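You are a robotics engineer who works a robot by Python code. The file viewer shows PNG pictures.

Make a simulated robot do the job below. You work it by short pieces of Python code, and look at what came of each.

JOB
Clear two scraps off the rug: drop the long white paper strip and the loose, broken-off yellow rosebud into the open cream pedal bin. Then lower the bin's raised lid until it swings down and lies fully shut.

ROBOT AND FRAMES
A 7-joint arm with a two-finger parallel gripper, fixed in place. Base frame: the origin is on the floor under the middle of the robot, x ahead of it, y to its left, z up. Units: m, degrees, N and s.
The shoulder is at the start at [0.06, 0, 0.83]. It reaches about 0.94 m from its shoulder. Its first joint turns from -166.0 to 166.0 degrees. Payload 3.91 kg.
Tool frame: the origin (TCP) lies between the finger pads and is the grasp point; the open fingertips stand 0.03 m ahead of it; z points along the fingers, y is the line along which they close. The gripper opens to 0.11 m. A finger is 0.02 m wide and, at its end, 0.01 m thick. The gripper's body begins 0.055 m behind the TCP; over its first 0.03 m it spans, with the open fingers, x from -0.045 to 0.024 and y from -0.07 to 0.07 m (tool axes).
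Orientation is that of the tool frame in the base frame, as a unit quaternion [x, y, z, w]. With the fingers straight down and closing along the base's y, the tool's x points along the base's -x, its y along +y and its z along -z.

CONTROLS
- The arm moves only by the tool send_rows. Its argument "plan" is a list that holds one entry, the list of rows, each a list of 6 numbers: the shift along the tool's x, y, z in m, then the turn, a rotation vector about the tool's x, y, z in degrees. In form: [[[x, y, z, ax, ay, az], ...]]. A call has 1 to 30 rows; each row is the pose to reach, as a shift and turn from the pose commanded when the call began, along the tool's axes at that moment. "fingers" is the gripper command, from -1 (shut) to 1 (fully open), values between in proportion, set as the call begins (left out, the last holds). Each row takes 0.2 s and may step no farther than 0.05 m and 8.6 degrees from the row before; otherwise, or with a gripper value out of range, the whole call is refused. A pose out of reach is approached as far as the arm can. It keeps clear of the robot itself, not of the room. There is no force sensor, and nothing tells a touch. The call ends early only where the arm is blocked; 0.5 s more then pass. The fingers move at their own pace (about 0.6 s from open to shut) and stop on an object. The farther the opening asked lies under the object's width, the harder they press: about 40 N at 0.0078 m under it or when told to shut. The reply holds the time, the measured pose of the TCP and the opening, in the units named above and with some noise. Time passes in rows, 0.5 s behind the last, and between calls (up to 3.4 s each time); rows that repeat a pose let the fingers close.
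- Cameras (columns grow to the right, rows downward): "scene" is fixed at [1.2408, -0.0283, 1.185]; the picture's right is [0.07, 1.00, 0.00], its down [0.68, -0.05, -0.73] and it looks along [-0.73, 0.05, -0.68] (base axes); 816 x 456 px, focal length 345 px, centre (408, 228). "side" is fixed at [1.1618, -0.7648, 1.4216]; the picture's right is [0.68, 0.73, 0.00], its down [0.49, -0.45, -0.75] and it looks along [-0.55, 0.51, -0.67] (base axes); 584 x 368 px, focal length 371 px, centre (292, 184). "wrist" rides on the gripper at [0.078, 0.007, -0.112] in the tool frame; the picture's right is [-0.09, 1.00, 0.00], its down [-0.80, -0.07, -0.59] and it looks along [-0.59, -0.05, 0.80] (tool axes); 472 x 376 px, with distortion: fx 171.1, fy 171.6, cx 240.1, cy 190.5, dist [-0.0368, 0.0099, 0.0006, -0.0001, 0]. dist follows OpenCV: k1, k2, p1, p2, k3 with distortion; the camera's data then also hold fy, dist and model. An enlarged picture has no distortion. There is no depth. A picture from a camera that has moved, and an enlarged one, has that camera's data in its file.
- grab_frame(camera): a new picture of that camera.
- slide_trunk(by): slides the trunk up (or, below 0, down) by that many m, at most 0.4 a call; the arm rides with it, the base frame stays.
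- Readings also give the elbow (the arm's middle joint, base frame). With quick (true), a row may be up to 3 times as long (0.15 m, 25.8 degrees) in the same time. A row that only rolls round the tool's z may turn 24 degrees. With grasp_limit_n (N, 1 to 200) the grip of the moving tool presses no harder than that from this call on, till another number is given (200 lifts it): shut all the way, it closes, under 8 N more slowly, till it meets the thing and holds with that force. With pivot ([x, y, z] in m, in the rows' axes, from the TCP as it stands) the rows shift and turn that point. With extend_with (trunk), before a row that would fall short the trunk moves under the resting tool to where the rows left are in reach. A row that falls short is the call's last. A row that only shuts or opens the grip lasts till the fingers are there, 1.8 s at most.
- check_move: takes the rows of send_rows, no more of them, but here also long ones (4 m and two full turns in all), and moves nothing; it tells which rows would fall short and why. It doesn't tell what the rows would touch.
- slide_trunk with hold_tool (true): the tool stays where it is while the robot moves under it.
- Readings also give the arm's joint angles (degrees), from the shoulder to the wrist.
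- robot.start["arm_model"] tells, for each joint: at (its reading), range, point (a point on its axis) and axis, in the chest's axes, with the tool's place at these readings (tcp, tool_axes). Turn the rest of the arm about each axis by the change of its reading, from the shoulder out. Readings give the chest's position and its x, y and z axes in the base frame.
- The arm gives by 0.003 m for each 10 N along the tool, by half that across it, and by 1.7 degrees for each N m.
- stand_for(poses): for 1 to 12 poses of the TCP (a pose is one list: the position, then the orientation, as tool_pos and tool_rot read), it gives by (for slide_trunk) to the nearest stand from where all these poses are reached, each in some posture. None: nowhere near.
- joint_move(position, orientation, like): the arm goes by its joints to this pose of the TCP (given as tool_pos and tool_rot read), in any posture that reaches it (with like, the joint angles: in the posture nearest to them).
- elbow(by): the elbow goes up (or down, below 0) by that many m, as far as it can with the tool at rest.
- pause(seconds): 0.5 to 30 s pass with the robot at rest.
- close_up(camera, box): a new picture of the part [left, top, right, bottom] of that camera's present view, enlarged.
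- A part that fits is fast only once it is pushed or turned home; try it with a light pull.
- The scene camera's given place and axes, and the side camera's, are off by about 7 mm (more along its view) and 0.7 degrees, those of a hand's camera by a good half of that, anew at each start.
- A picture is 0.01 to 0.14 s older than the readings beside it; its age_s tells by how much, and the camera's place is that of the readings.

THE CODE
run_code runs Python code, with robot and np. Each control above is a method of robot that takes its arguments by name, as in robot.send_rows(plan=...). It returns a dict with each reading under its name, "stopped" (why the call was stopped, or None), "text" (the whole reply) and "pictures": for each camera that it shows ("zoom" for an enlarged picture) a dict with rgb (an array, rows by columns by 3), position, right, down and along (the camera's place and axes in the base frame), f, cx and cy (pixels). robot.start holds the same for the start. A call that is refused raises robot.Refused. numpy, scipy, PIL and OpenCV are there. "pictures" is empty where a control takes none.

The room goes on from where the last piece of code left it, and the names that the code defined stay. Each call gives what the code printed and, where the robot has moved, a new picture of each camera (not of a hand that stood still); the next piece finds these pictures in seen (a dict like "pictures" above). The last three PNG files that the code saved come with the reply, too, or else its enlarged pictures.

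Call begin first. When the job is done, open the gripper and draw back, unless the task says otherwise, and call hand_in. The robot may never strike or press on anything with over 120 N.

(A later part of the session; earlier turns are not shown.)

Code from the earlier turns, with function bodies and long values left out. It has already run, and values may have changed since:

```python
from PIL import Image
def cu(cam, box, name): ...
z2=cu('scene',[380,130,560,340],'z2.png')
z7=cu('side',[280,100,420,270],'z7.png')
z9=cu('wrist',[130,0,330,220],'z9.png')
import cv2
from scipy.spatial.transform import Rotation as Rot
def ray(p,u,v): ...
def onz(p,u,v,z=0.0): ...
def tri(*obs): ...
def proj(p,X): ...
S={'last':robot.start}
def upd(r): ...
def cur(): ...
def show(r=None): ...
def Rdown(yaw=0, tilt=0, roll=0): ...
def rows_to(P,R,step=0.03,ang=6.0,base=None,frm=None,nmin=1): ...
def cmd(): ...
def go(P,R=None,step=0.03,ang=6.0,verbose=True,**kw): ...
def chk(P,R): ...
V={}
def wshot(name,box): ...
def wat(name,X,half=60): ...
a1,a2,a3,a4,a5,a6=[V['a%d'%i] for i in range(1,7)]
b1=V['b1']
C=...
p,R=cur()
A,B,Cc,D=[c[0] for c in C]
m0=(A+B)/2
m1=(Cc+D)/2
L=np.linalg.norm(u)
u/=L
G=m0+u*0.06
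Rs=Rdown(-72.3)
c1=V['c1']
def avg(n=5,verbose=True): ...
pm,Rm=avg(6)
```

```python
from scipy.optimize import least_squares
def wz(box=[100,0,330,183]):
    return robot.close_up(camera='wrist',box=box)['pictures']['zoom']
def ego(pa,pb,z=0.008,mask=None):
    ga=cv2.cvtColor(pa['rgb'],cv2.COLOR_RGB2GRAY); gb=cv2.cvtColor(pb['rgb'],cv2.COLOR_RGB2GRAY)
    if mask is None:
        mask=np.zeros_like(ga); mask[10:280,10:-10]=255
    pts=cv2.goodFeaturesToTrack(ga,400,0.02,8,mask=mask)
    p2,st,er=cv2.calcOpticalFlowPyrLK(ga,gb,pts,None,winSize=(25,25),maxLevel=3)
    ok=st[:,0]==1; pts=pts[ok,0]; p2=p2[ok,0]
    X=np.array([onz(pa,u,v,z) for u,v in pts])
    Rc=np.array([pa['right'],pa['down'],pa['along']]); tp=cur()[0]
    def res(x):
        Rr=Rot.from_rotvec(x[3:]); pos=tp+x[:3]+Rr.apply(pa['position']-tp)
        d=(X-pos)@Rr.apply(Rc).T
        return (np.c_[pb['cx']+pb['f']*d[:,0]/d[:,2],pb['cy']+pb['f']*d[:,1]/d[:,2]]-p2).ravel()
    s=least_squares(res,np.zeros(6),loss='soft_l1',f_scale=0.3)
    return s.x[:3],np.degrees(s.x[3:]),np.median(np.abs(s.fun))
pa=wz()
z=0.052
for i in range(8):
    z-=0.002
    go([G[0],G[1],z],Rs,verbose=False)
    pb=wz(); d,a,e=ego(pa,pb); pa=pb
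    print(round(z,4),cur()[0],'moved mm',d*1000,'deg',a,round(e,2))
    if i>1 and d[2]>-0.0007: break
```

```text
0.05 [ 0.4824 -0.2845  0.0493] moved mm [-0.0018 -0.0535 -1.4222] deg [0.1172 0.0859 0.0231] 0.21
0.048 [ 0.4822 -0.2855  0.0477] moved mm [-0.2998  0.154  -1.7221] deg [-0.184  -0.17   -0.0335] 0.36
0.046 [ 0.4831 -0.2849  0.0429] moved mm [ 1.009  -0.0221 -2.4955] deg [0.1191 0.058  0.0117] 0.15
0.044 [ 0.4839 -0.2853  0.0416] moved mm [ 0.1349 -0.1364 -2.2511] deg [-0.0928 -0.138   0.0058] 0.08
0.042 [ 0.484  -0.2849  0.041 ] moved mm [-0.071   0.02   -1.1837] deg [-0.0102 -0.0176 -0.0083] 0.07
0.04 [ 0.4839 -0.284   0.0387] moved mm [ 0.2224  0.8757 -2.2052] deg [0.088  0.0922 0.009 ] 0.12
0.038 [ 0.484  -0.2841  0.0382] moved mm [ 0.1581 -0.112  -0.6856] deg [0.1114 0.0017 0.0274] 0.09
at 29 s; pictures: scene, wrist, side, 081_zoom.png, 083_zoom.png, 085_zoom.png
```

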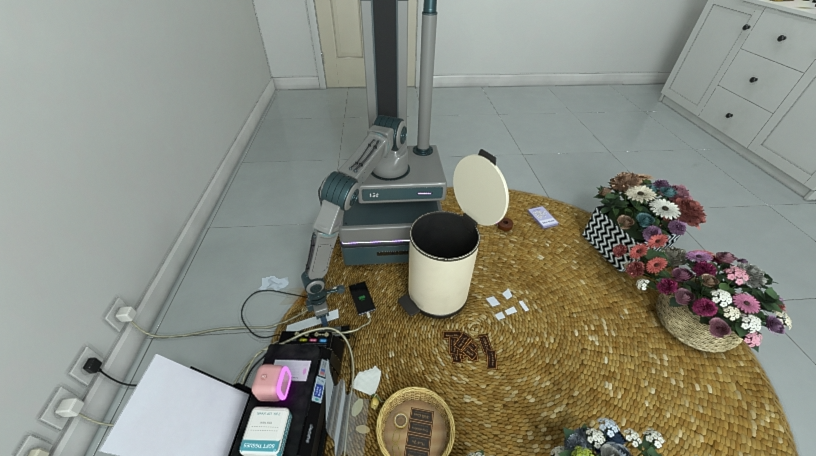

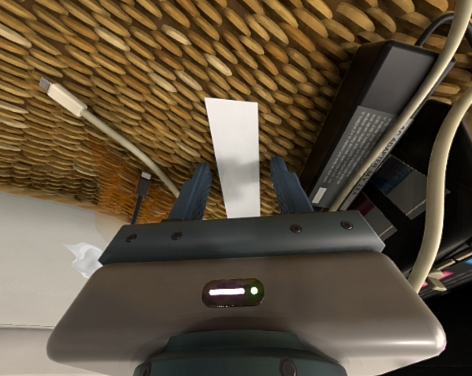

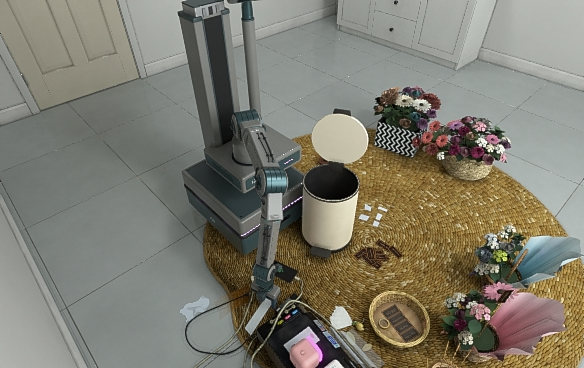

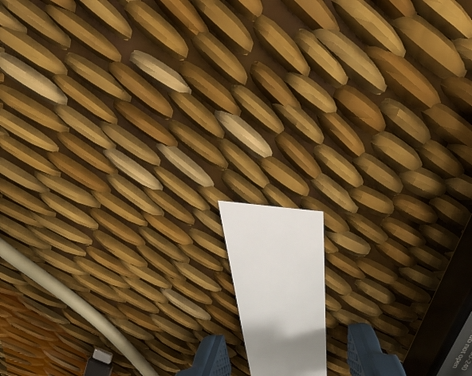

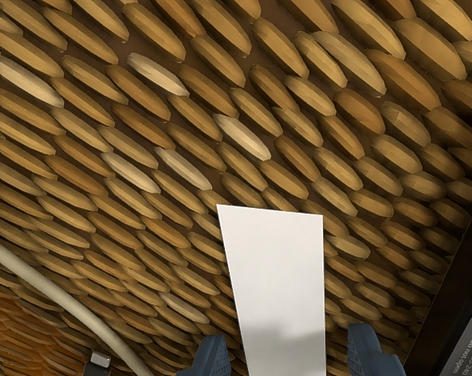

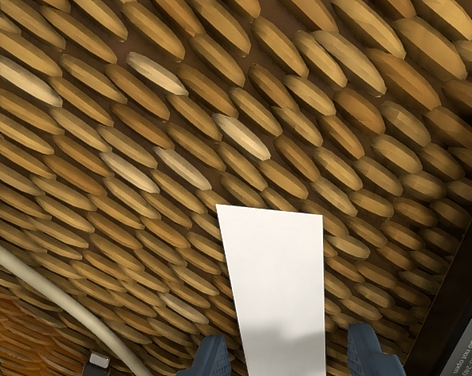

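```python
z-=0.002
go([G[0],G[1],z],Rs,verbose=False)
pb=wz(); d,a,e=ego(pa,pb); pa=pb
print(round(z,4),cur()[0],'moved mm',d*1000,'deg',a,round(e,2))
wshot('d1',[180,130,300,225])
cu('scene',[290,290,350,335],'d2.png')
cu('side',[235,280,295,325],'d3.png')
```

```text
0.036 [ 0.4841 -0.2842  0.0382] moved mm [ 0.0128 -0.0468  0.2248] deg [-0.0437 -0.095  -0.039 ] 0.13
d2.png (456, 816, 3) {'position': array([ 1.2408, -0.0283,  1.185 ]), 'right': array([0.0683, 0.9977, 0.    ]), 'down': array([ 0.6795, -0.0465, -0.7322]), 'along': array([-0.7305,  0.05  , -0.6811]), 'f': 3492.4, 'cx': 1299.7, 'cy': -628.3, 'age_s': 0.125}
d3.png (368, 584, 3) {'position': array([ 1.1618, -0.7648,  1.4216]), 'right': array([0.6798, 0.7334, 0.    ]), 'down': array([ 0.4887, -0.453 , -0.7456]), 'along': array([-0.5468,  0.5069, -0.6663]), 'f': 3031.2, 'cx': 512.8, 'cy': -785.1, 'age_s': 0.116}
at 29 s; pictures: scene, wrist, side, d1.png, d2.png, d3.png
```

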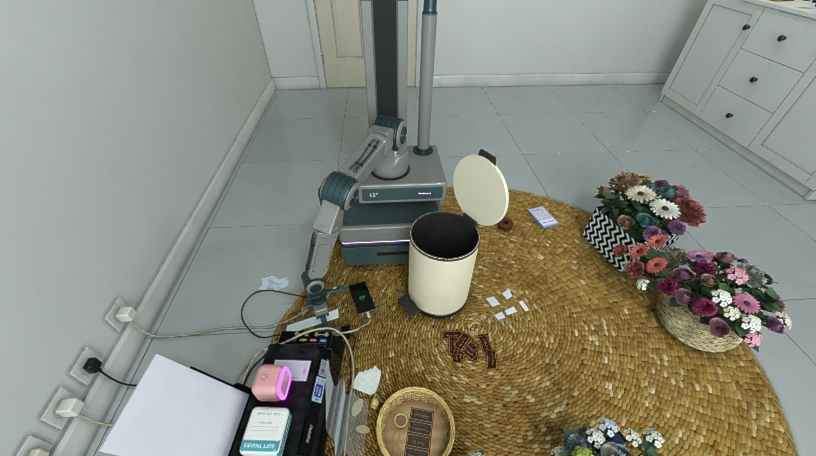

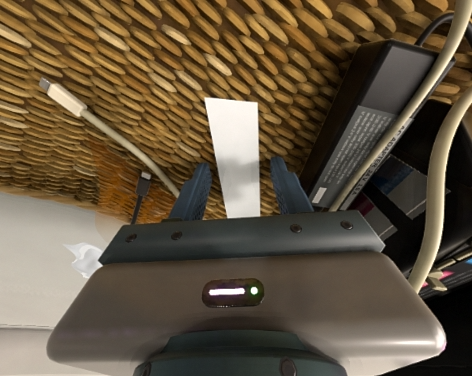

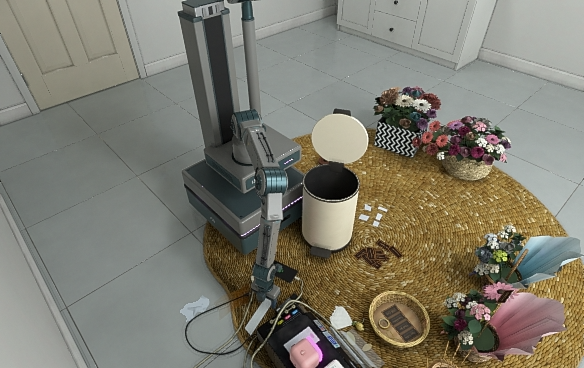

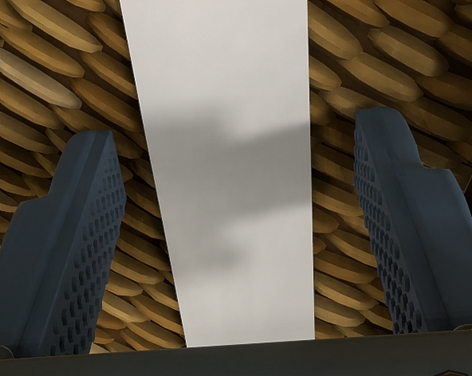

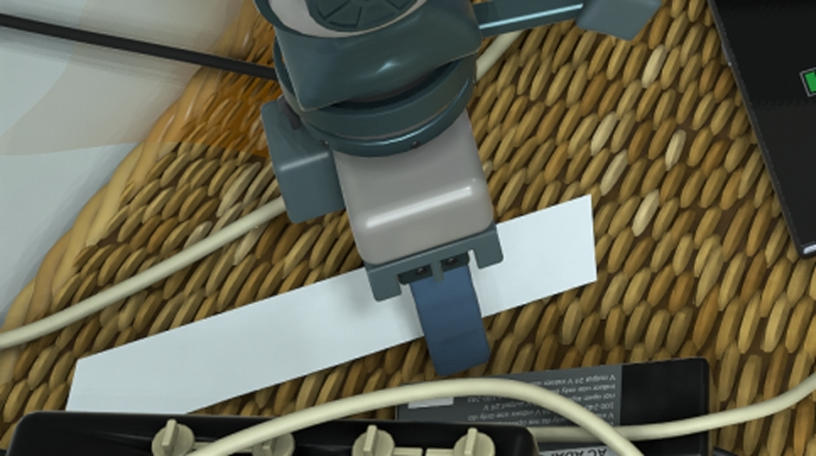

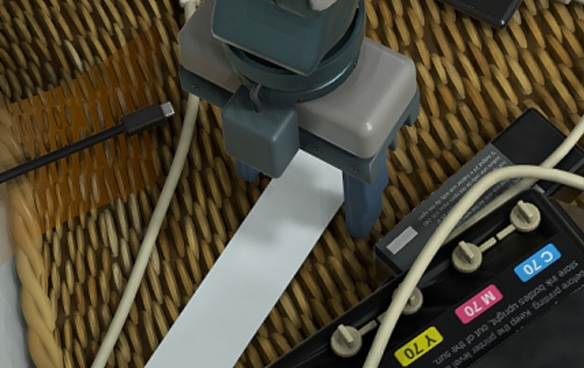

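```python
r=upd(robot.send_rows(plan=[[[0,0,0,0,0,0]]*6],fingers=-1,grasp_limit_n=14)); show()
wshot('d1',[170,85,310,225])
cu('scene',[280,290,350,335],'d2.png')
cu('side',[235,280,295,325],'d3.png')
```

```text
t 30.2 pos [ 0.4835 -0.2841  0.0444] rot [ 0.593  0.806  0.    -0.001] w 0.0468 stop stopped in row 1: the arm was blocked; the commanded pose is now the measured one
  q [23.1, 84.3, -14.4, 81.9, 45.9, 20.0, 3.9] elbow [0.4083, -0.1605, 0.5628] trunk [-0.006, 0.604]
d2.png (456, 816, 3) {'position': array([ 1.2408, -0.0283,  1.185 ]), 'right': array([0.0683, 0.9977, 0.    ]), 'down': array([ 0.6795, -0.0465, -0.7322]), 'along': array([-0.7305,  0.05  , -0.6811]), 'f': 3492.4, 'cx': 1350.4, 'cy': -628.3, 'age_s': 0.098}
d3.png (368, 584, 3) {'position': array([ 1.1618, -0.7648,  1.4216]), 'right': array([0.6798, 0.7334, 0.    ]), 'down': array([ 0.4887, -0.453 , -0.7456]), 'along': array([-0.5468,  0.5069, -0.6663]), 'f': 3031.2, 'cx': 512.8, 'cy': -785.1, 'age_s': 0.089}
at 30 s; pictures: scene, wrist, side, d1.png, d2.png, d3.png
```

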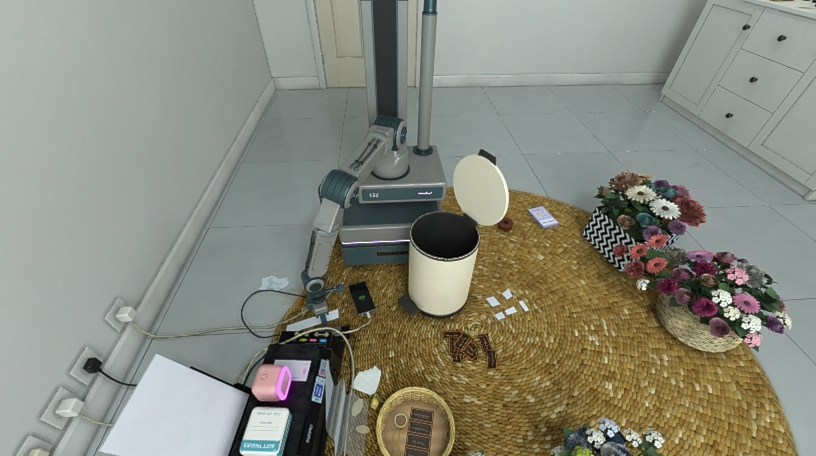

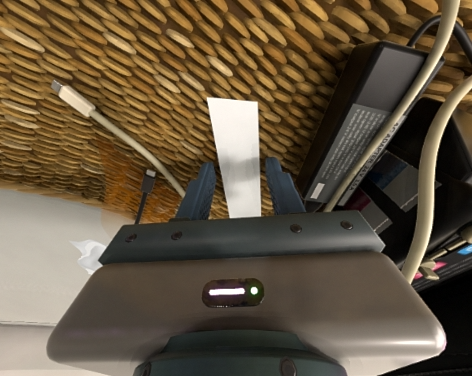

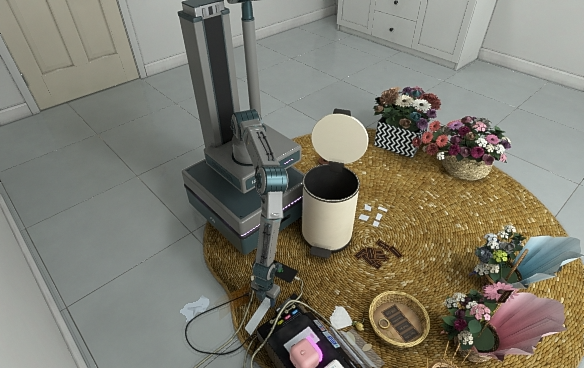

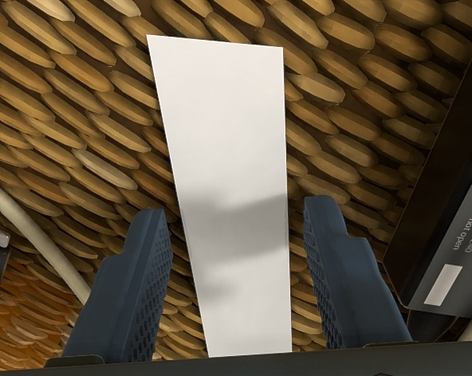

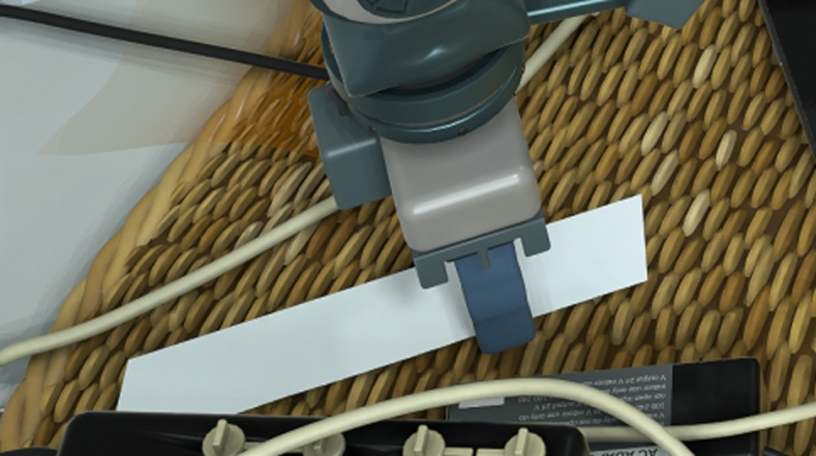

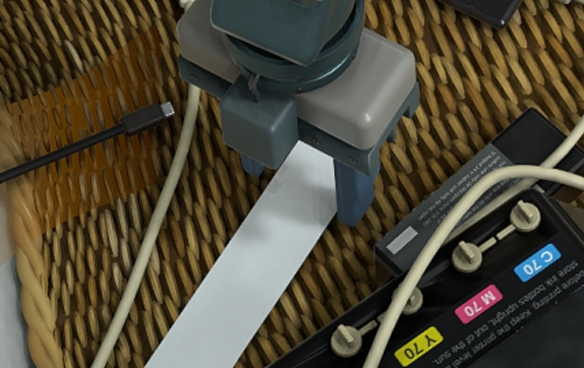

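```python
print(r['text'])
r=upd(robot.pause(seconds=0.5)); show()
S['cmd']=None
r=upd(robot.send_rows(plan=[[[0,0,-0.004,0,0,0]]*4],fingers=-0.1)); show()
wshot('d1',[170,85,310,225])
```

```text
t: 30.2
tool_pos: [0.4835, -0.2841, 0.0444]
tool_rot: [0.593, 0.806, 0.0, -0.001]
gripper_width: 0.0468
joint angles: [23.1, 84.3, -14.4, 81.9, 45.9, 20.0, 3.9]
elbow: [0.4083, -0.1605, 0.5628]
joints allow a turn about the tool's z of: [180.0, -260.0]
trunk travel left (down, up): [-0.006, 0.604]
chest position: [0.0002, 0.0, 0.5688]
chest axes: [[1.0, -0.0002, 0.0001], [0.0002, 1.0, 0.0005], [-0.0001, -0.0005, 1.0]]
stopped in row 1: the arm was blocked; the commanded pose is now the measured one
t 30.7 pos [ 0.4839 -0.2845  0.0448] rot [ 0.593  0.806 -0.001 -0.001] w 0.0468 stop None
  q [23.2, 84.3, -14.4, 81.9, 45.9, 20.0, 3.9] elbow [0.4083, -0.1605, 0.5628] trunk [-0.006, 0.604]
t 31.6 pos [ 0.4851 -0.2848  0.0497] rot [0.593 0.806 0.    0.   ] w 0.0497 stop None
  q [23.1, 83.6, -14.4, 82.4, 45.8, 20.0, 3.9] elbow [0.4062, -0.16, 0.566] trunk [-0.006, 0.604]
at 32 s; pictures: scene, wrist, side, d1.png
```

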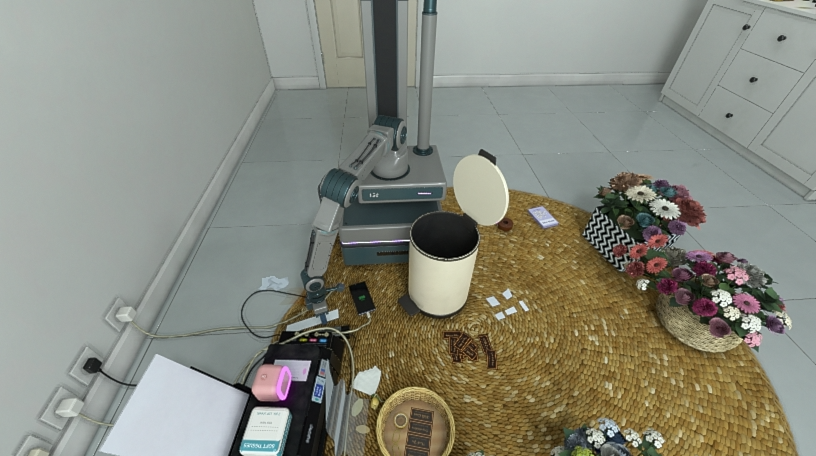

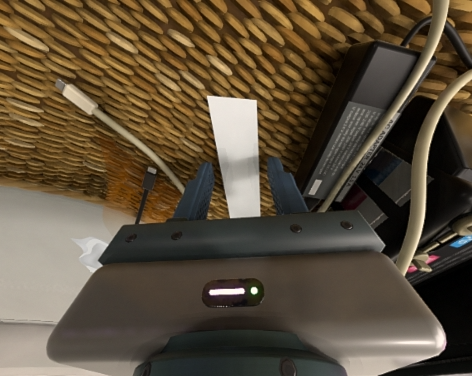

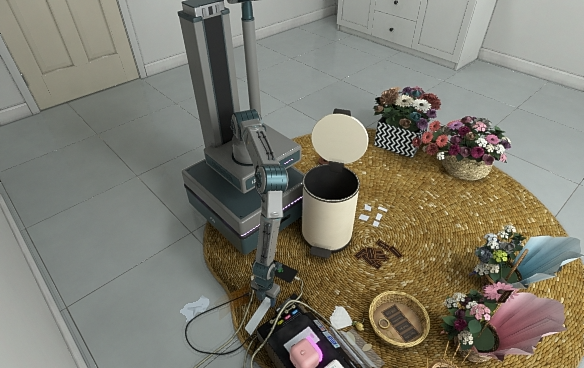

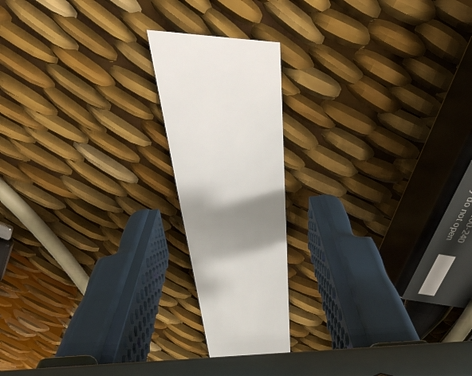

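```python
S['cmd']=None
go([G[0],G[1],0.075],Rs,step=0.01)
ims=[]
for f in [0.2,-0.1,-0.4,-1]:
    r=upd(robot.send_rows(plan=[[[0,0,0,0,0,0]]*5],fingers=f)); 
    p=wz([190,140,290,220]); ims.append(p); print(r['gripper_width'],r['tool_pos'],r['stopped'])
im=np.vstack([np.hstack([ims[0]['rgb'],ims[1]['rgb']]),np.hstack([ims[2]['rgb'],ims[3]['rgb']])])
Image.fromarray(im).save('f.png')
```

```text
t 32.6 pos [ 0.4813 -0.2836  0.0737] rot [ 0.589  0.808 -0.001  0.   ] w 0.0497 stop None
  q [23.2, 79.9, -14.2, 86.3, 45.2, 19.7, 2.8] elbow [0.4061, -0.16, 0.5919] trunk [-0.006, 0.604]
  err [-0.0022  0.0007 -0.0013] 0.17
0.0658 [0.4813, -0.2836, 0.0735] None
0.051 [0.4812, -0.2839, 0.0733] None
0.033 [0.4811, -0.284, 0.0732] None
0.0001 [0.4811, -0.2837, 0.0735] None
at 42 s; pictures: scene, wrist, side, f.png
```

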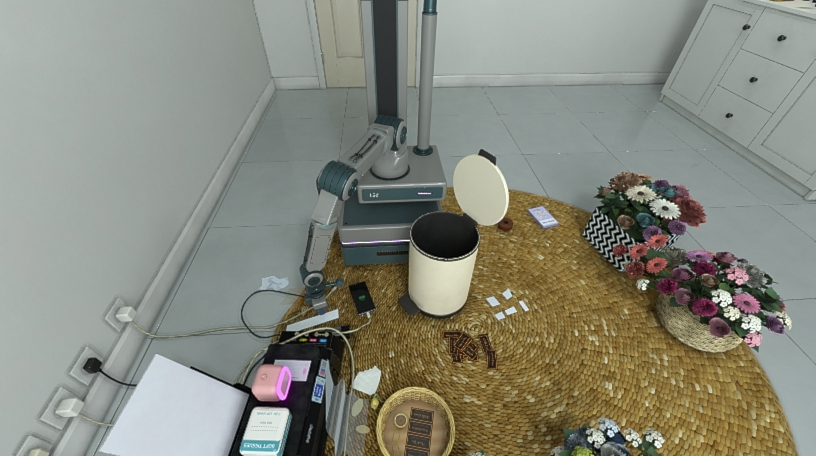

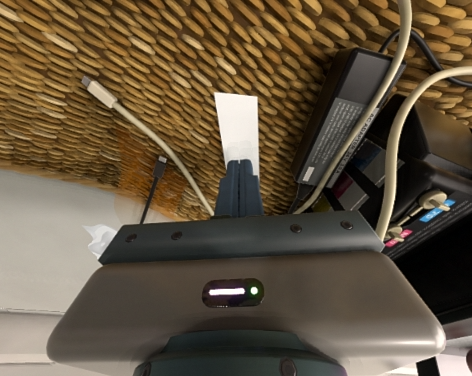

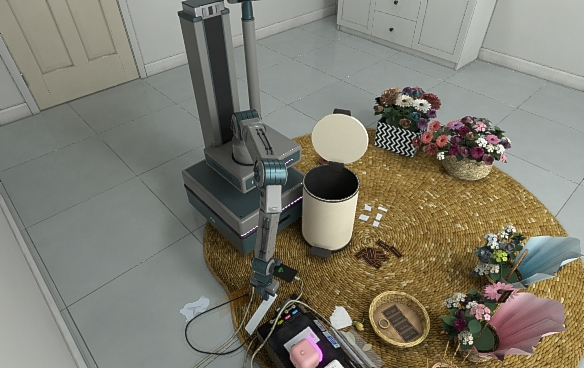

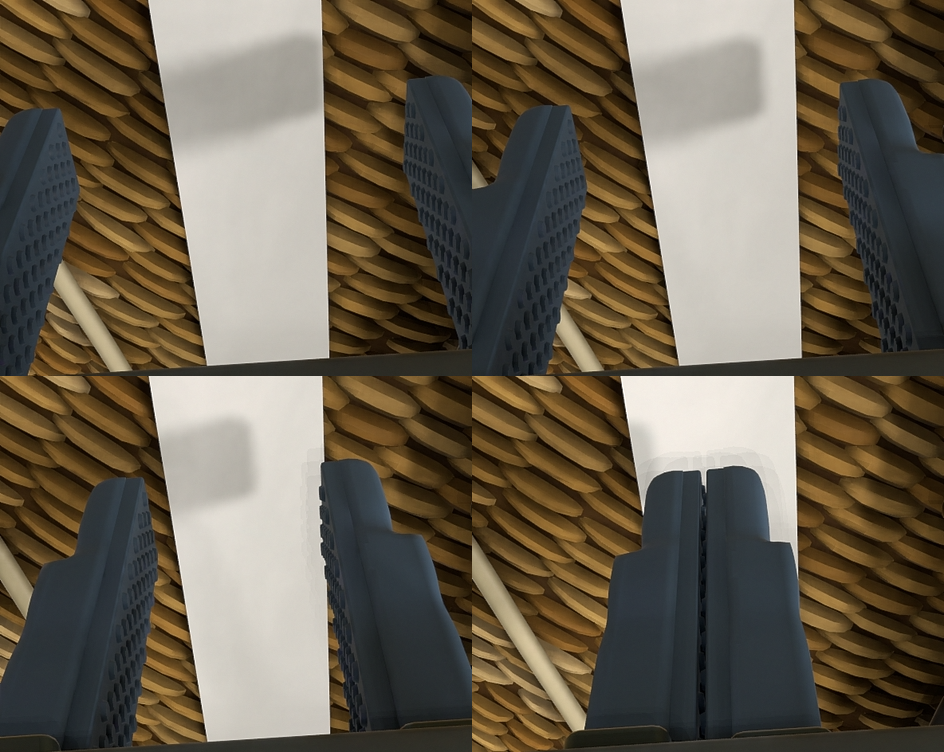

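```python
pcontact=pb
r=upd(robot.send_rows(plan=[[[0,0,0,0,0,0]]*2],fingers=-0.12)); print(r['gripper_width'])
S['cmd']=None
go([G[0],G[1],0.047],Rs,step=0.01)
z=0.047
for i in range(12):
    pb=wz(); d,a,e=ego(pcontact,pb)
    print(round(z,4),cur()[0],'above contact mm',d*1000,'deg',a,round(e,2))
    if d[2]<0.0003: break
    z-= 0.002 if d[2]>0.004 else 0.001
    go([G[0],G[1],z],Rs,verbose=False)
wshot('d1',[170,85,310,225])
```

```text
0.0485
t 43.6 pos [ 0.4842 -0.2853  0.0478] rot [0.589 0.808 0.001 0.   ] w 0.0485 stop None
  q [23.6, 83.7, -13.9, 82.3, 45.2, 19.6, 3.4] elbow [0.4072, -0.1577, 0.569] trunk [-0.006, 0.604]
  err [ 0.0007 -0.001   0.0008] 0.17
0.047 [ 0.4842 -0.2853  0.0478] above contact mm [-0.229  -1.1674  9.7002] deg [-0.0482 -0.041   0.0515] 0.19
0.045 [ 0.485  -0.2846  0.0472] above contact mm [ 0.8687 -0.7634  8.2837] deg [-0.0798 -0.0896  0.0558] 0.14
0.043 [ 0.4854 -0.2843  0.0445] above contact mm [ 0.8243 -0.7905  5.6362] deg [-0.0096 -0.0563  0.0528] 0.14
0.041 [ 0.486  -0.2842  0.0429] above contact mm [0.6965 0.1105 4.0926] deg [ 0.052  -0.02    0.0551] 0.14
0.039 [ 0.4841 -0.2838  0.0414] above contact mm [1.0123 0.3209 2.9297] deg [-0.004   0.1334 -0.2683] 0.1
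0.038 [ 0.4857 -0.2838  0.04  ] above contact mm [ 0.8164 -0.0738  0.7435] deg [ 0.0619  0.1456 -0.2568] 0.1
0.037 [ 0.4858 -0.2838  0.04  ] above contact mm [ 0.8475 -0.0371  0.8836] deg [-0.0048  0.0794 -0.2596] 0.05
0.036 [ 0.4832 -0.2832  0.0382] above contact mm [ 0.1388 -0.1875 -0.151 ] deg [ 0.0937  0.1109 -0.2346] 0.09
at 47 s; pictures: scene, wrist, side, d1.png
```

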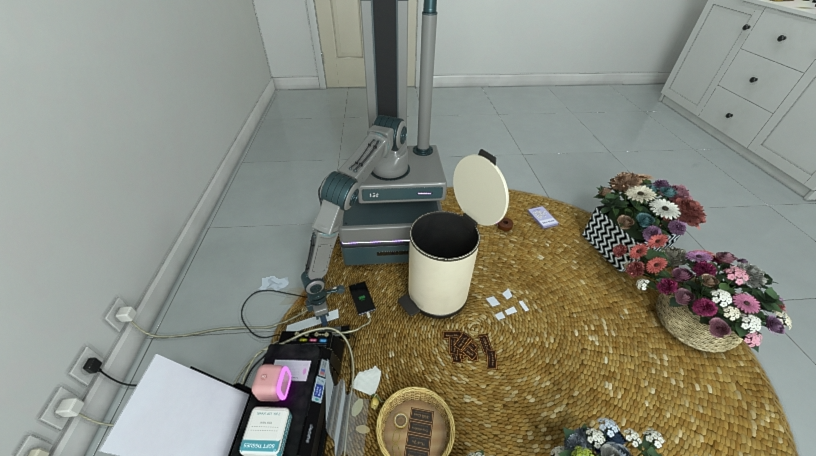

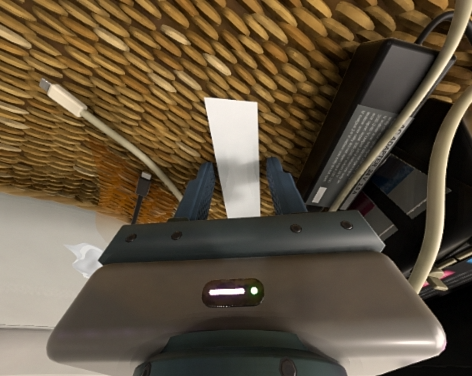

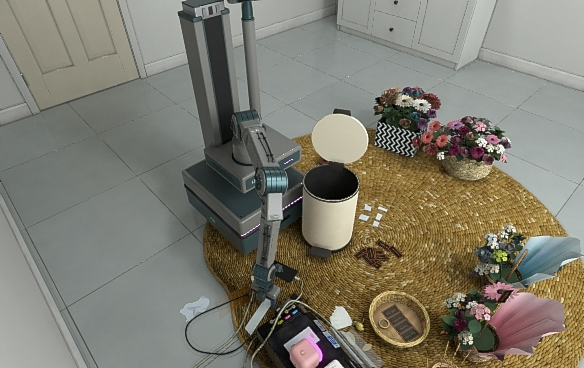

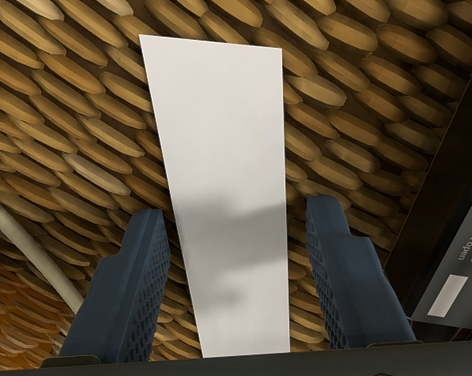

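```python
r=upd(robot.send_rows(plan=[[[0,0,0,0,0,0]]*2],fingers=-1,grasp_limit_n=14)); show()
pb=wz(); print(ego(pcontact,pb))
wshot('d1',[170,85,310,225])
cu('scene',[280,290,350,335],'d2.png')
cu('side',[235,280,295,325],'d3.png')
```

```text
t 51.1 pos [ 0.4847 -0.2841  0.0378] rot [0.592 0.806 0.    0.   ] w 0.0016 stop None
  q [23.6, 85.3, -14.1, 80.5, 45.3, 19.9, 4.2] elbow [0.4074, -0.1627, 0.5527] trunk [-0.006, 0.604]
(array([ 0.0005, -0.0011,  0.0001]), array([-0.1244,  0.0496, -0.3182]), np.float64(0.1564683318918867))
d2.png (456, 816, 3) {'position': array([ 1.2408, -0.0283,  1.185 ]), 'right': array([0.0683, 0.9977, 0.    ]), 'down': array([ 0.6795, -0.0465, -0.7322]), 'along': array([-0.7305,  0.05  , -0.6811]), 'f': 3492.4, 'cx': 1350.4, 'cy': -628.3, 'age_s': 0.117}
d3.png (368, 584, 3) {'position': array([ 1.1618, -0.7648,  1.4216]), 'right': array([0.6798, 0.7334, 0.    ]), 'down': array([ 0.4887, -0.453 , -0.7456]), 'along': array([-0.5468,  0.5069, -0.6663]), 'f': 3031.2, 'cx': 512.8, 'cy': -785.1, 'age_s': 0.108}
at 51 s; pictures: scene, wrist, side, d1.png, d2.png, d3.png
```

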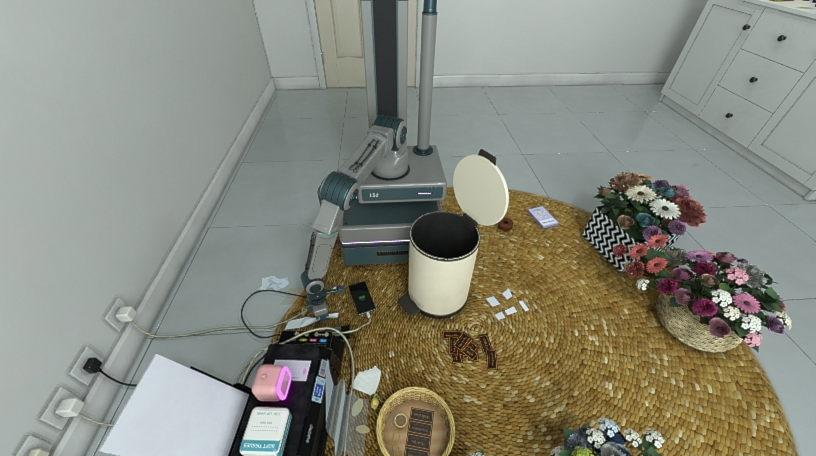

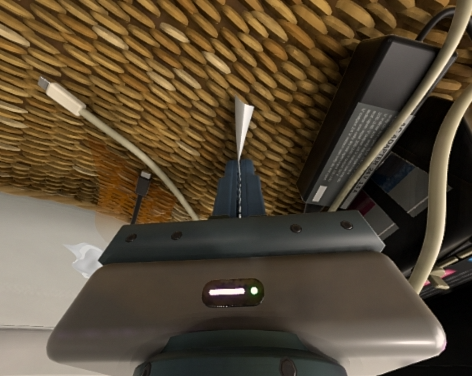

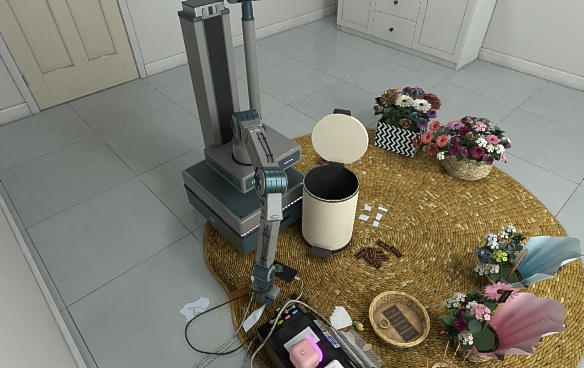

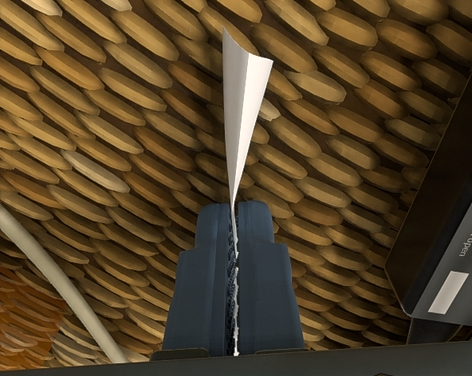

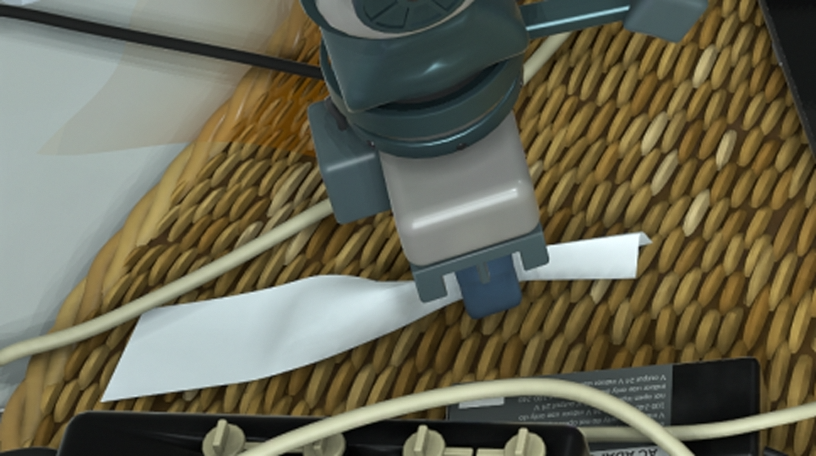

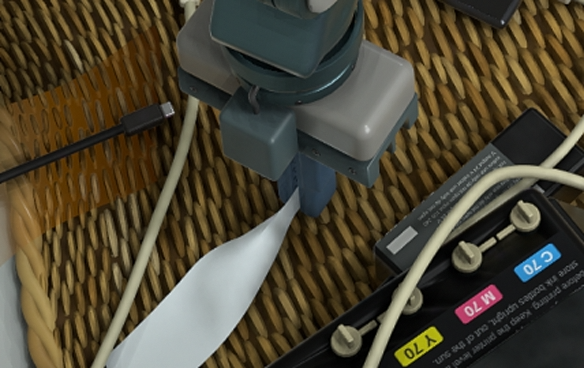

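```python
S['cmd']=None
p,_=cur()
go([p[0],p[1],0.07],Rs,step=0.008)
go([p[0]-0.01,p[1],0.25],Rs,step=0.02)
cu('scene',[250,230,370,330],'d2.png')
cu('side',[210,220,330,320],'d3.png')
```

```text
t 52.6 pos [ 0.4829 -0.2834  0.0685] rot [0.588 0.809 0.001 0.001] w 0.0016 stop None
  q [23.4, 80.7, -14.0, 85.2, 44.7, 19.9, 3.3] elbow [0.4048, -0.1593, 0.5866] trunk [-0.006, 0.604]
  err [-0.0018  0.0007 -0.0015] 0.32
t 55.0 pos [ 0.4739 -0.2846  0.2496] rot [0.588 0.809 0.001 0.001] w 0.0016 stop None
  q [17.4, 56.7, -22.4, 102.9, 41.4, 28.9, 4.1] elbow [0.3754, -0.116, 0.7409] trunk [-0.006, 0.604]
  err [-0.0008 -0.0005 -0.0004] 0.32
d2.png (456, 816, 3) {'position': array([ 1.2408, -0.0283,  1.185 ]), 'right': array([0.0683, 0.9977, 0.    ]), 'down': array([ 0.6795, -0.0465, -0.7322]), 'along': array([-0.7305,  0.05  , -0.6811]), 'f': 1571.6, 'cx': 854.9, 'cy': -9.1, 'age_s': 0.121}
d3.png (368, 584, 3) {'position': array([ 1.1618, -0.7648,  1.4216]), 'right': array([0.6798, 0.7334, 0.    ]), 'down': array([ 0.4887, -0.453 , -0.7456]), 'along': array([-0.5468,  0.5069, -0.6663]), 'f': 1364.0, 'cx': 373.0, 'cy': -132.5, 'age_s': 0.078}
at 55 s; pictures: scene, wrist, side, d2.png, d3.png
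```

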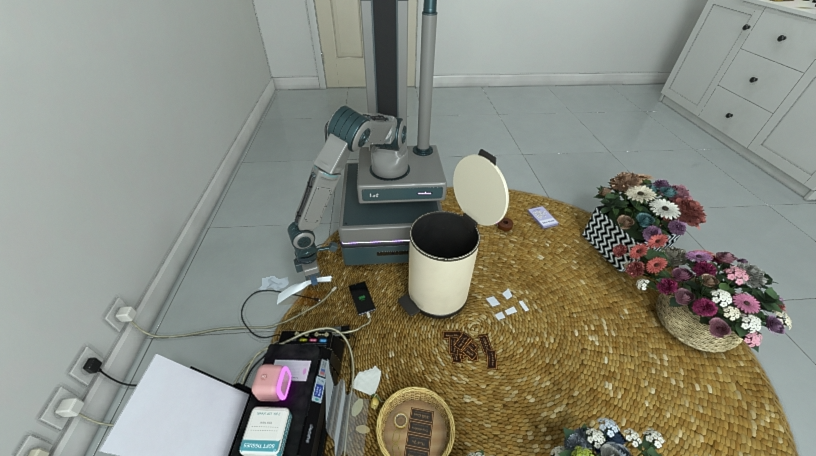

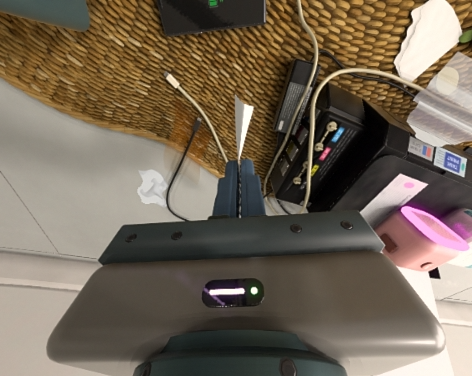

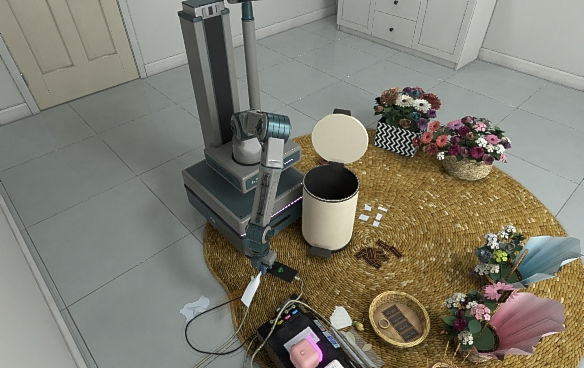

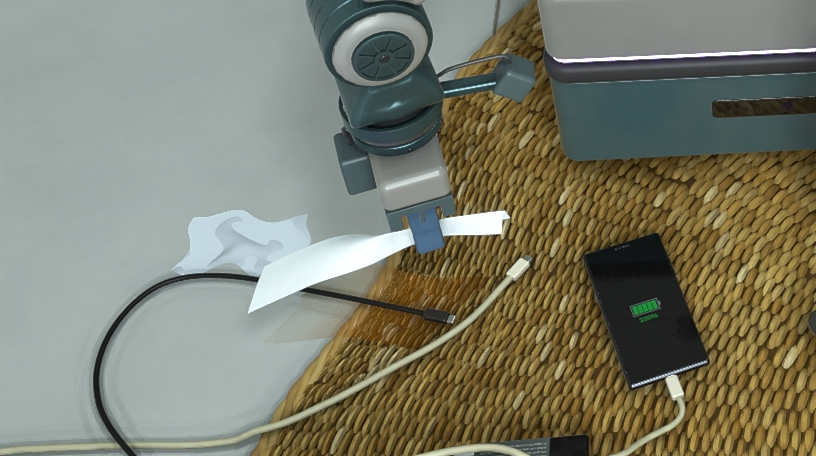

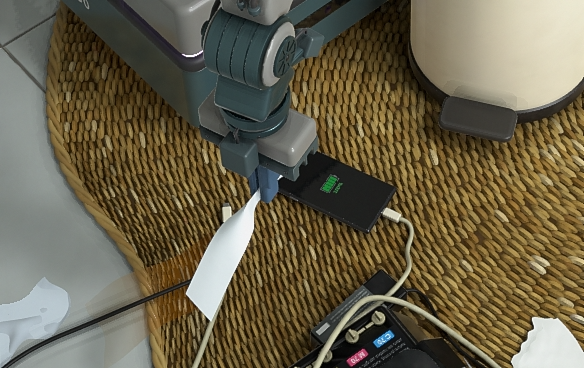

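```python
go([0.47,-0.25,0.60],Rs,step=0.03)
go([0.47,-0.12,0.62],Rdown(-30),step=0.03)
e1=wshot('e1',[180,0,472,233])
def fit_rim(obs,x0=[0.43,0.17,0.39,0.11]):
    def res(x):
        out=[]
        for p,pts in obs:
            for u,v in pts:
                X=onz(p,u,v,x[2]); out.append(np.hypot(X[0]-x[0],X[1]-x[1])-x[3])
        return np.array(out)
    s=least_squares(res,x0); return s.x,s.fun
print(fit_rim([(z2,[(278,223),(430,236),(350,177),(362,284)]),(z7,[(191,178),(313,180),(250,139),(252,221)]),(z9,[(224,75),(376,60),(295,164)])]))
```

```text
t 57.9 pos [ 0.4703 -0.2518  0.5977] rot [0.588 0.809 0.    0.   ] w 0.0016 stop None
  q [-1.8, 21.6, -42.6, 98.2, 15.8, 66.3, 26.8] elbow [0.2257, -0.02, 0.9041] trunk [-0.006, 0.604]
  err [ 0.0003 -0.0018 -0.0023] 0.28
t 59.9 pos [ 0.4688 -0.1184  0.62  ] rot [ 0.256  0.967 -0.002 -0.002] w 0.0018 stop None
  q [-14.6, 10.1, -34.4, 106.6, 6.0, 65.3, 7.8] elbow [0.1579, 0.0022, 0.9312] trunk [-0.006, 0.604]
  err [-0.0012  0.0016  0.    ] 0.47
(array([0.3996, 0.1682, 0.3651, 0.1205]), array([ 0.0109, -0.0126, -0.0023,  0.0036, -0.0034,  0.004 ,  0.0038,
        0.0008, -0.0082,  0.0079, -0.0046]))
at 60 s; pictures: scene, wrist, side, e1.png
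```

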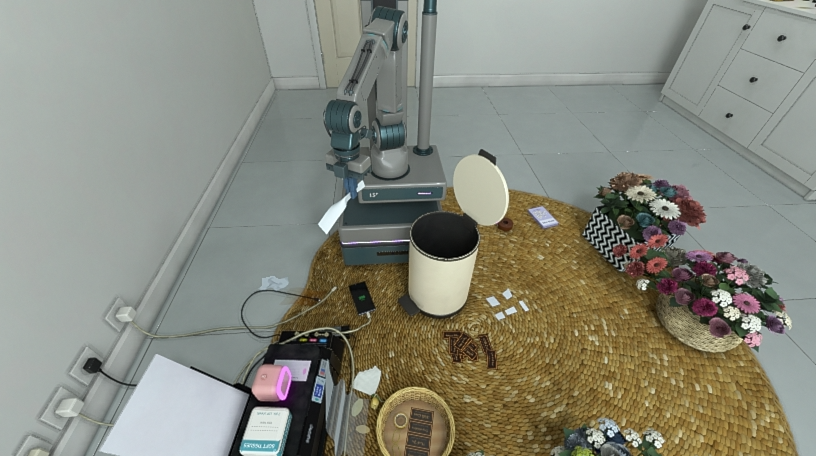

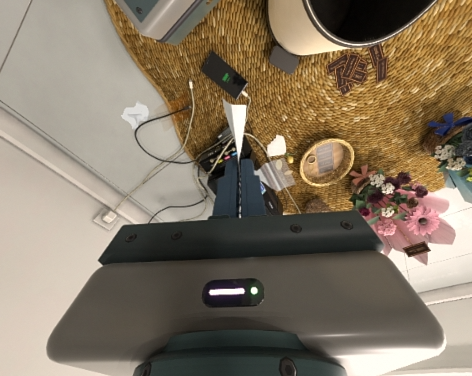

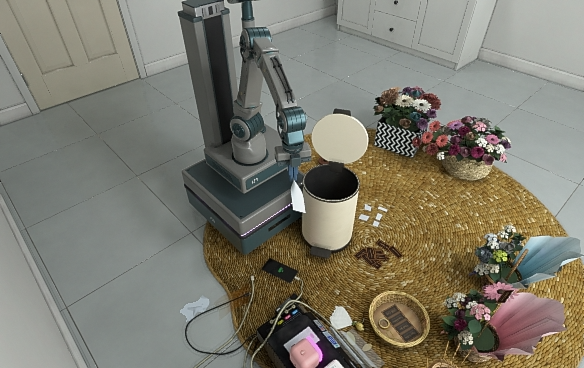

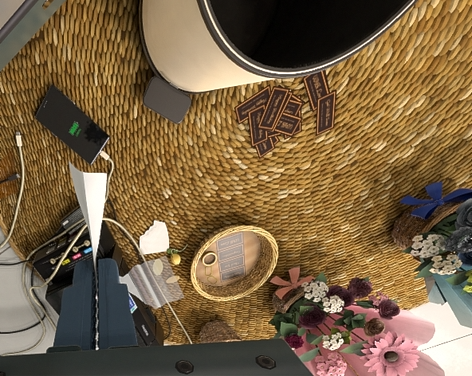

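```python
Rb=Rdown(-58,-45)
chk([0.47,0.0,0.62],Rb)
go([0.47,0.0,0.62],Rb,step=0.025,ang=5)
e2=wshot('e2',[90,0,400,247])
```

```text
every row is in reach
t 64.2 pos [0.4692 0.003  0.6202] rot [ 0.446  0.809  0.184 -0.335] w 0.0018 stop None
  q [-8.9, 24.6, -29.8, 97.6, 36.2, 100.6, 28.7] elbow [0.2475, 0.0099, 0.8901] trunk [-0.006, 0.604]
  err [-0.0008  0.003   0.0002] 0.3
at 64 s; pictures: scene, wrist, side, e2.png
```

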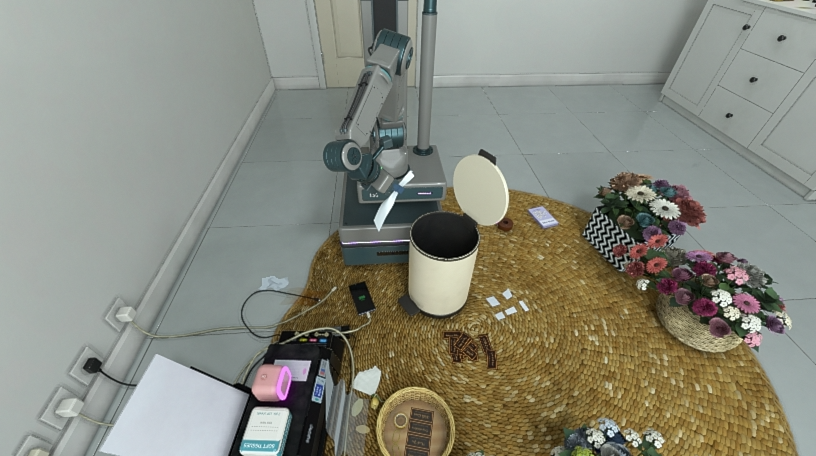

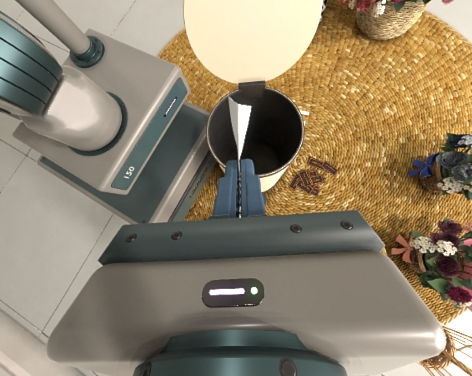

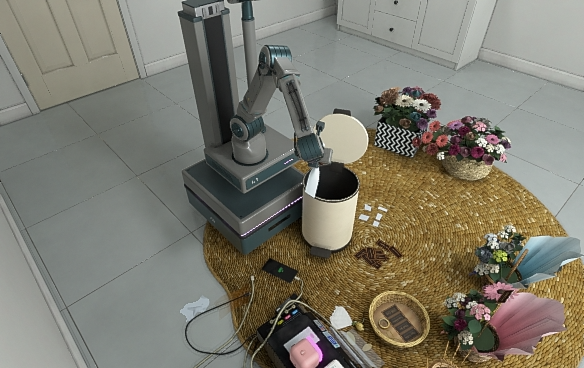

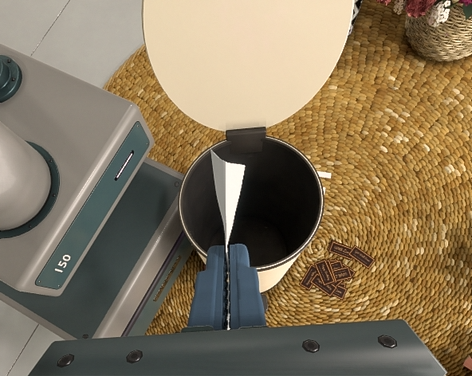

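```python
e3=wshot('e3',[190,70,330,182])
go([0.43,0.11,0.60],Rb,step=0.02)
e4=wshot('e4',[130,40,370,231])
cu('scene',[360,130,520,270],'d2.png')
```

```text
t 65.8 pos [0.4296 0.1088 0.6011] rot [ 0.446  0.811  0.183 -0.333] w 0.0018 stop None
  q [-21.1, 17.9, -26.9, 110.0, 40.9, 88.7, 36.7] elbow [0.2058, 0.0376, 0.9089] trunk [-0.006, 0.604]
  err [-0.0004 -0.0012  0.0011] 0.53
d2.png (456, 816, 3) {'position': array([ 1.2408, -0.0283,  1.185 ]), 'right': array([0.0683, 0.9977, 0.    ]), 'down': array([ 0.6795, -0.0465, -0.7322]), 'along': array([-0.7305,  0.05  , -0.6811]), 'f': 1122.5, 'cx': 303.8, 'cy': 319.2, 'age_s': 0.107}
at 66 s; pictures: scene, wrist, side, e3.png, e4.png, d2.png
```

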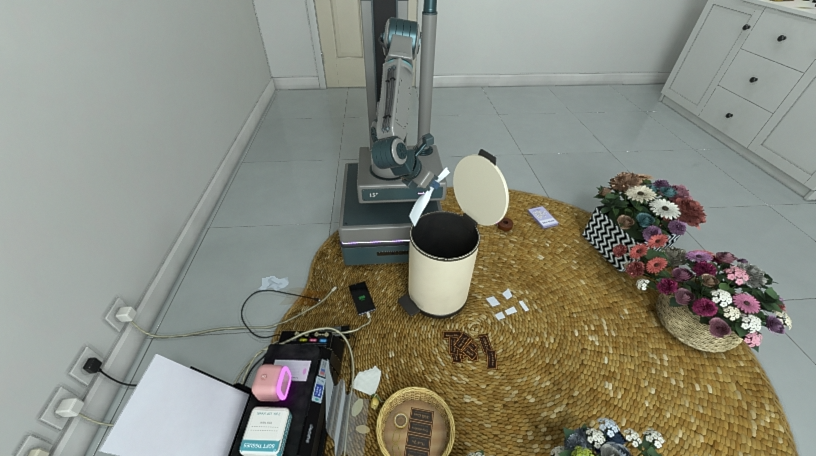

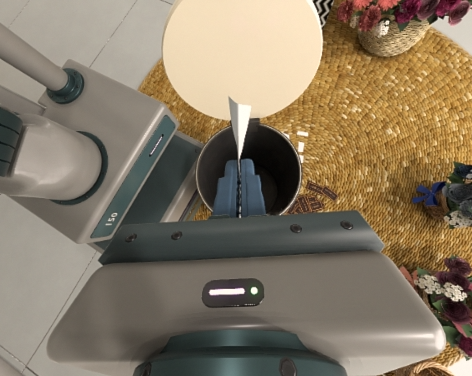

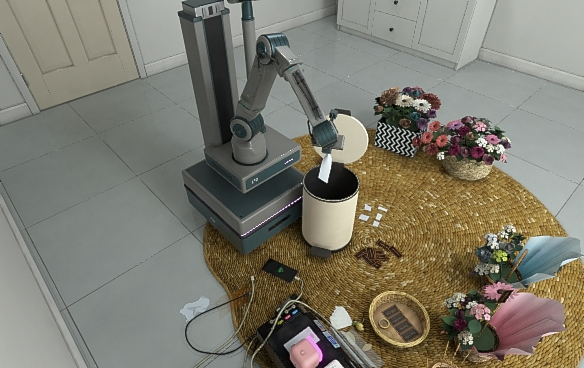

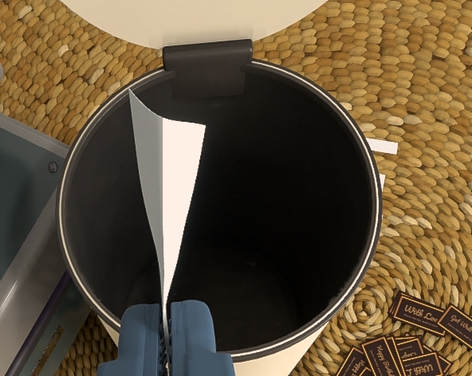

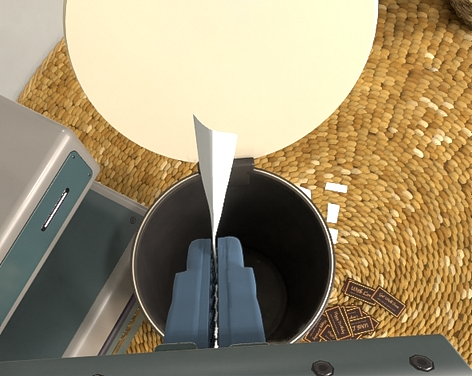

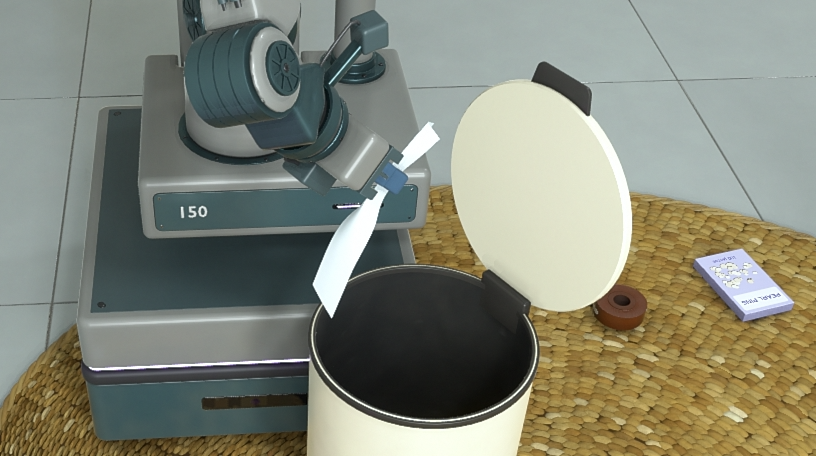

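```python
rim,resid=fit_rim([(e3,[(60,205),(378,210),(300,77),(100,112),(80,280),(330,310),(250,354)]),(e4,[(135,260),(331,258),(290,184),(160,200),(150,318),(315,320)]),(e1,[(207,0),(240,57),(290,72),(350,59),(412,4)])])
print(rim,resid)
print('hinge right end',tri((e3,252,41),(e4,254,159),(z2,423,202),(z7,279,139)), tri((e3,252,41),(e4,254,159)))
print('hinge left end',tri((e3,163,47),(z2,393,180),(z7,247,132)))
sc=cu('scene',[395,160,475,240],'d2.png'); sd=cu('side',[295,125,365,200],'d3.png')
```

```text
[0.396  0.1775 0.3571 0.1183] [ 0.0017 -0.0008 -0.0001  0.0005  0.0008 -0.0011  0.0015 -0.002  -0.0022
  0.0012  0.     -0.0017 -0.0008 -0.0003  0.0005 -0.0011  0.004  -0.0002]
hinge right end (array([0.37  , 0.28  , 0.3877]), [0.0029, 0.0077, 0.0104, 0.004]) (array([0.3605, 0.3005, 0.3654]), [0.0007, 0.0007])
hinge left end (array([0.3238, 0.2348, 0.3998]), [0.007, 0.0087, 0.0026])
d2.png (456, 816, 3) {'position': array([ 1.2408, -0.0283,  1.185 ]), 'right': array([0.0683, 0.9977, 0.    ]), 'down': array([ 0.6795, -0.0465, -0.7322]), 'along': array([-0.7305,  0.05  , -0.6811]), 'f': 1964.5, 'cx': 254.1, 'cy': 387.6, 'age_s': 0.122}
d3.png (368, 584, 3) {'position': array([ 1.1618, -0.7648,  1.4216]), 'right': array([0.6798, 0.7334, 0.    ]), 'down': array([ 0.4887, -0.453 , -0.7456]), 'along': array([-0.5468,  0.5069, -0.6663]), 'f': 1818.7, 'cx': 105.5, 'cy': 289.5, 'age_s': 0.113}
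at 66 s; pictures: d2.png, d3.png
```

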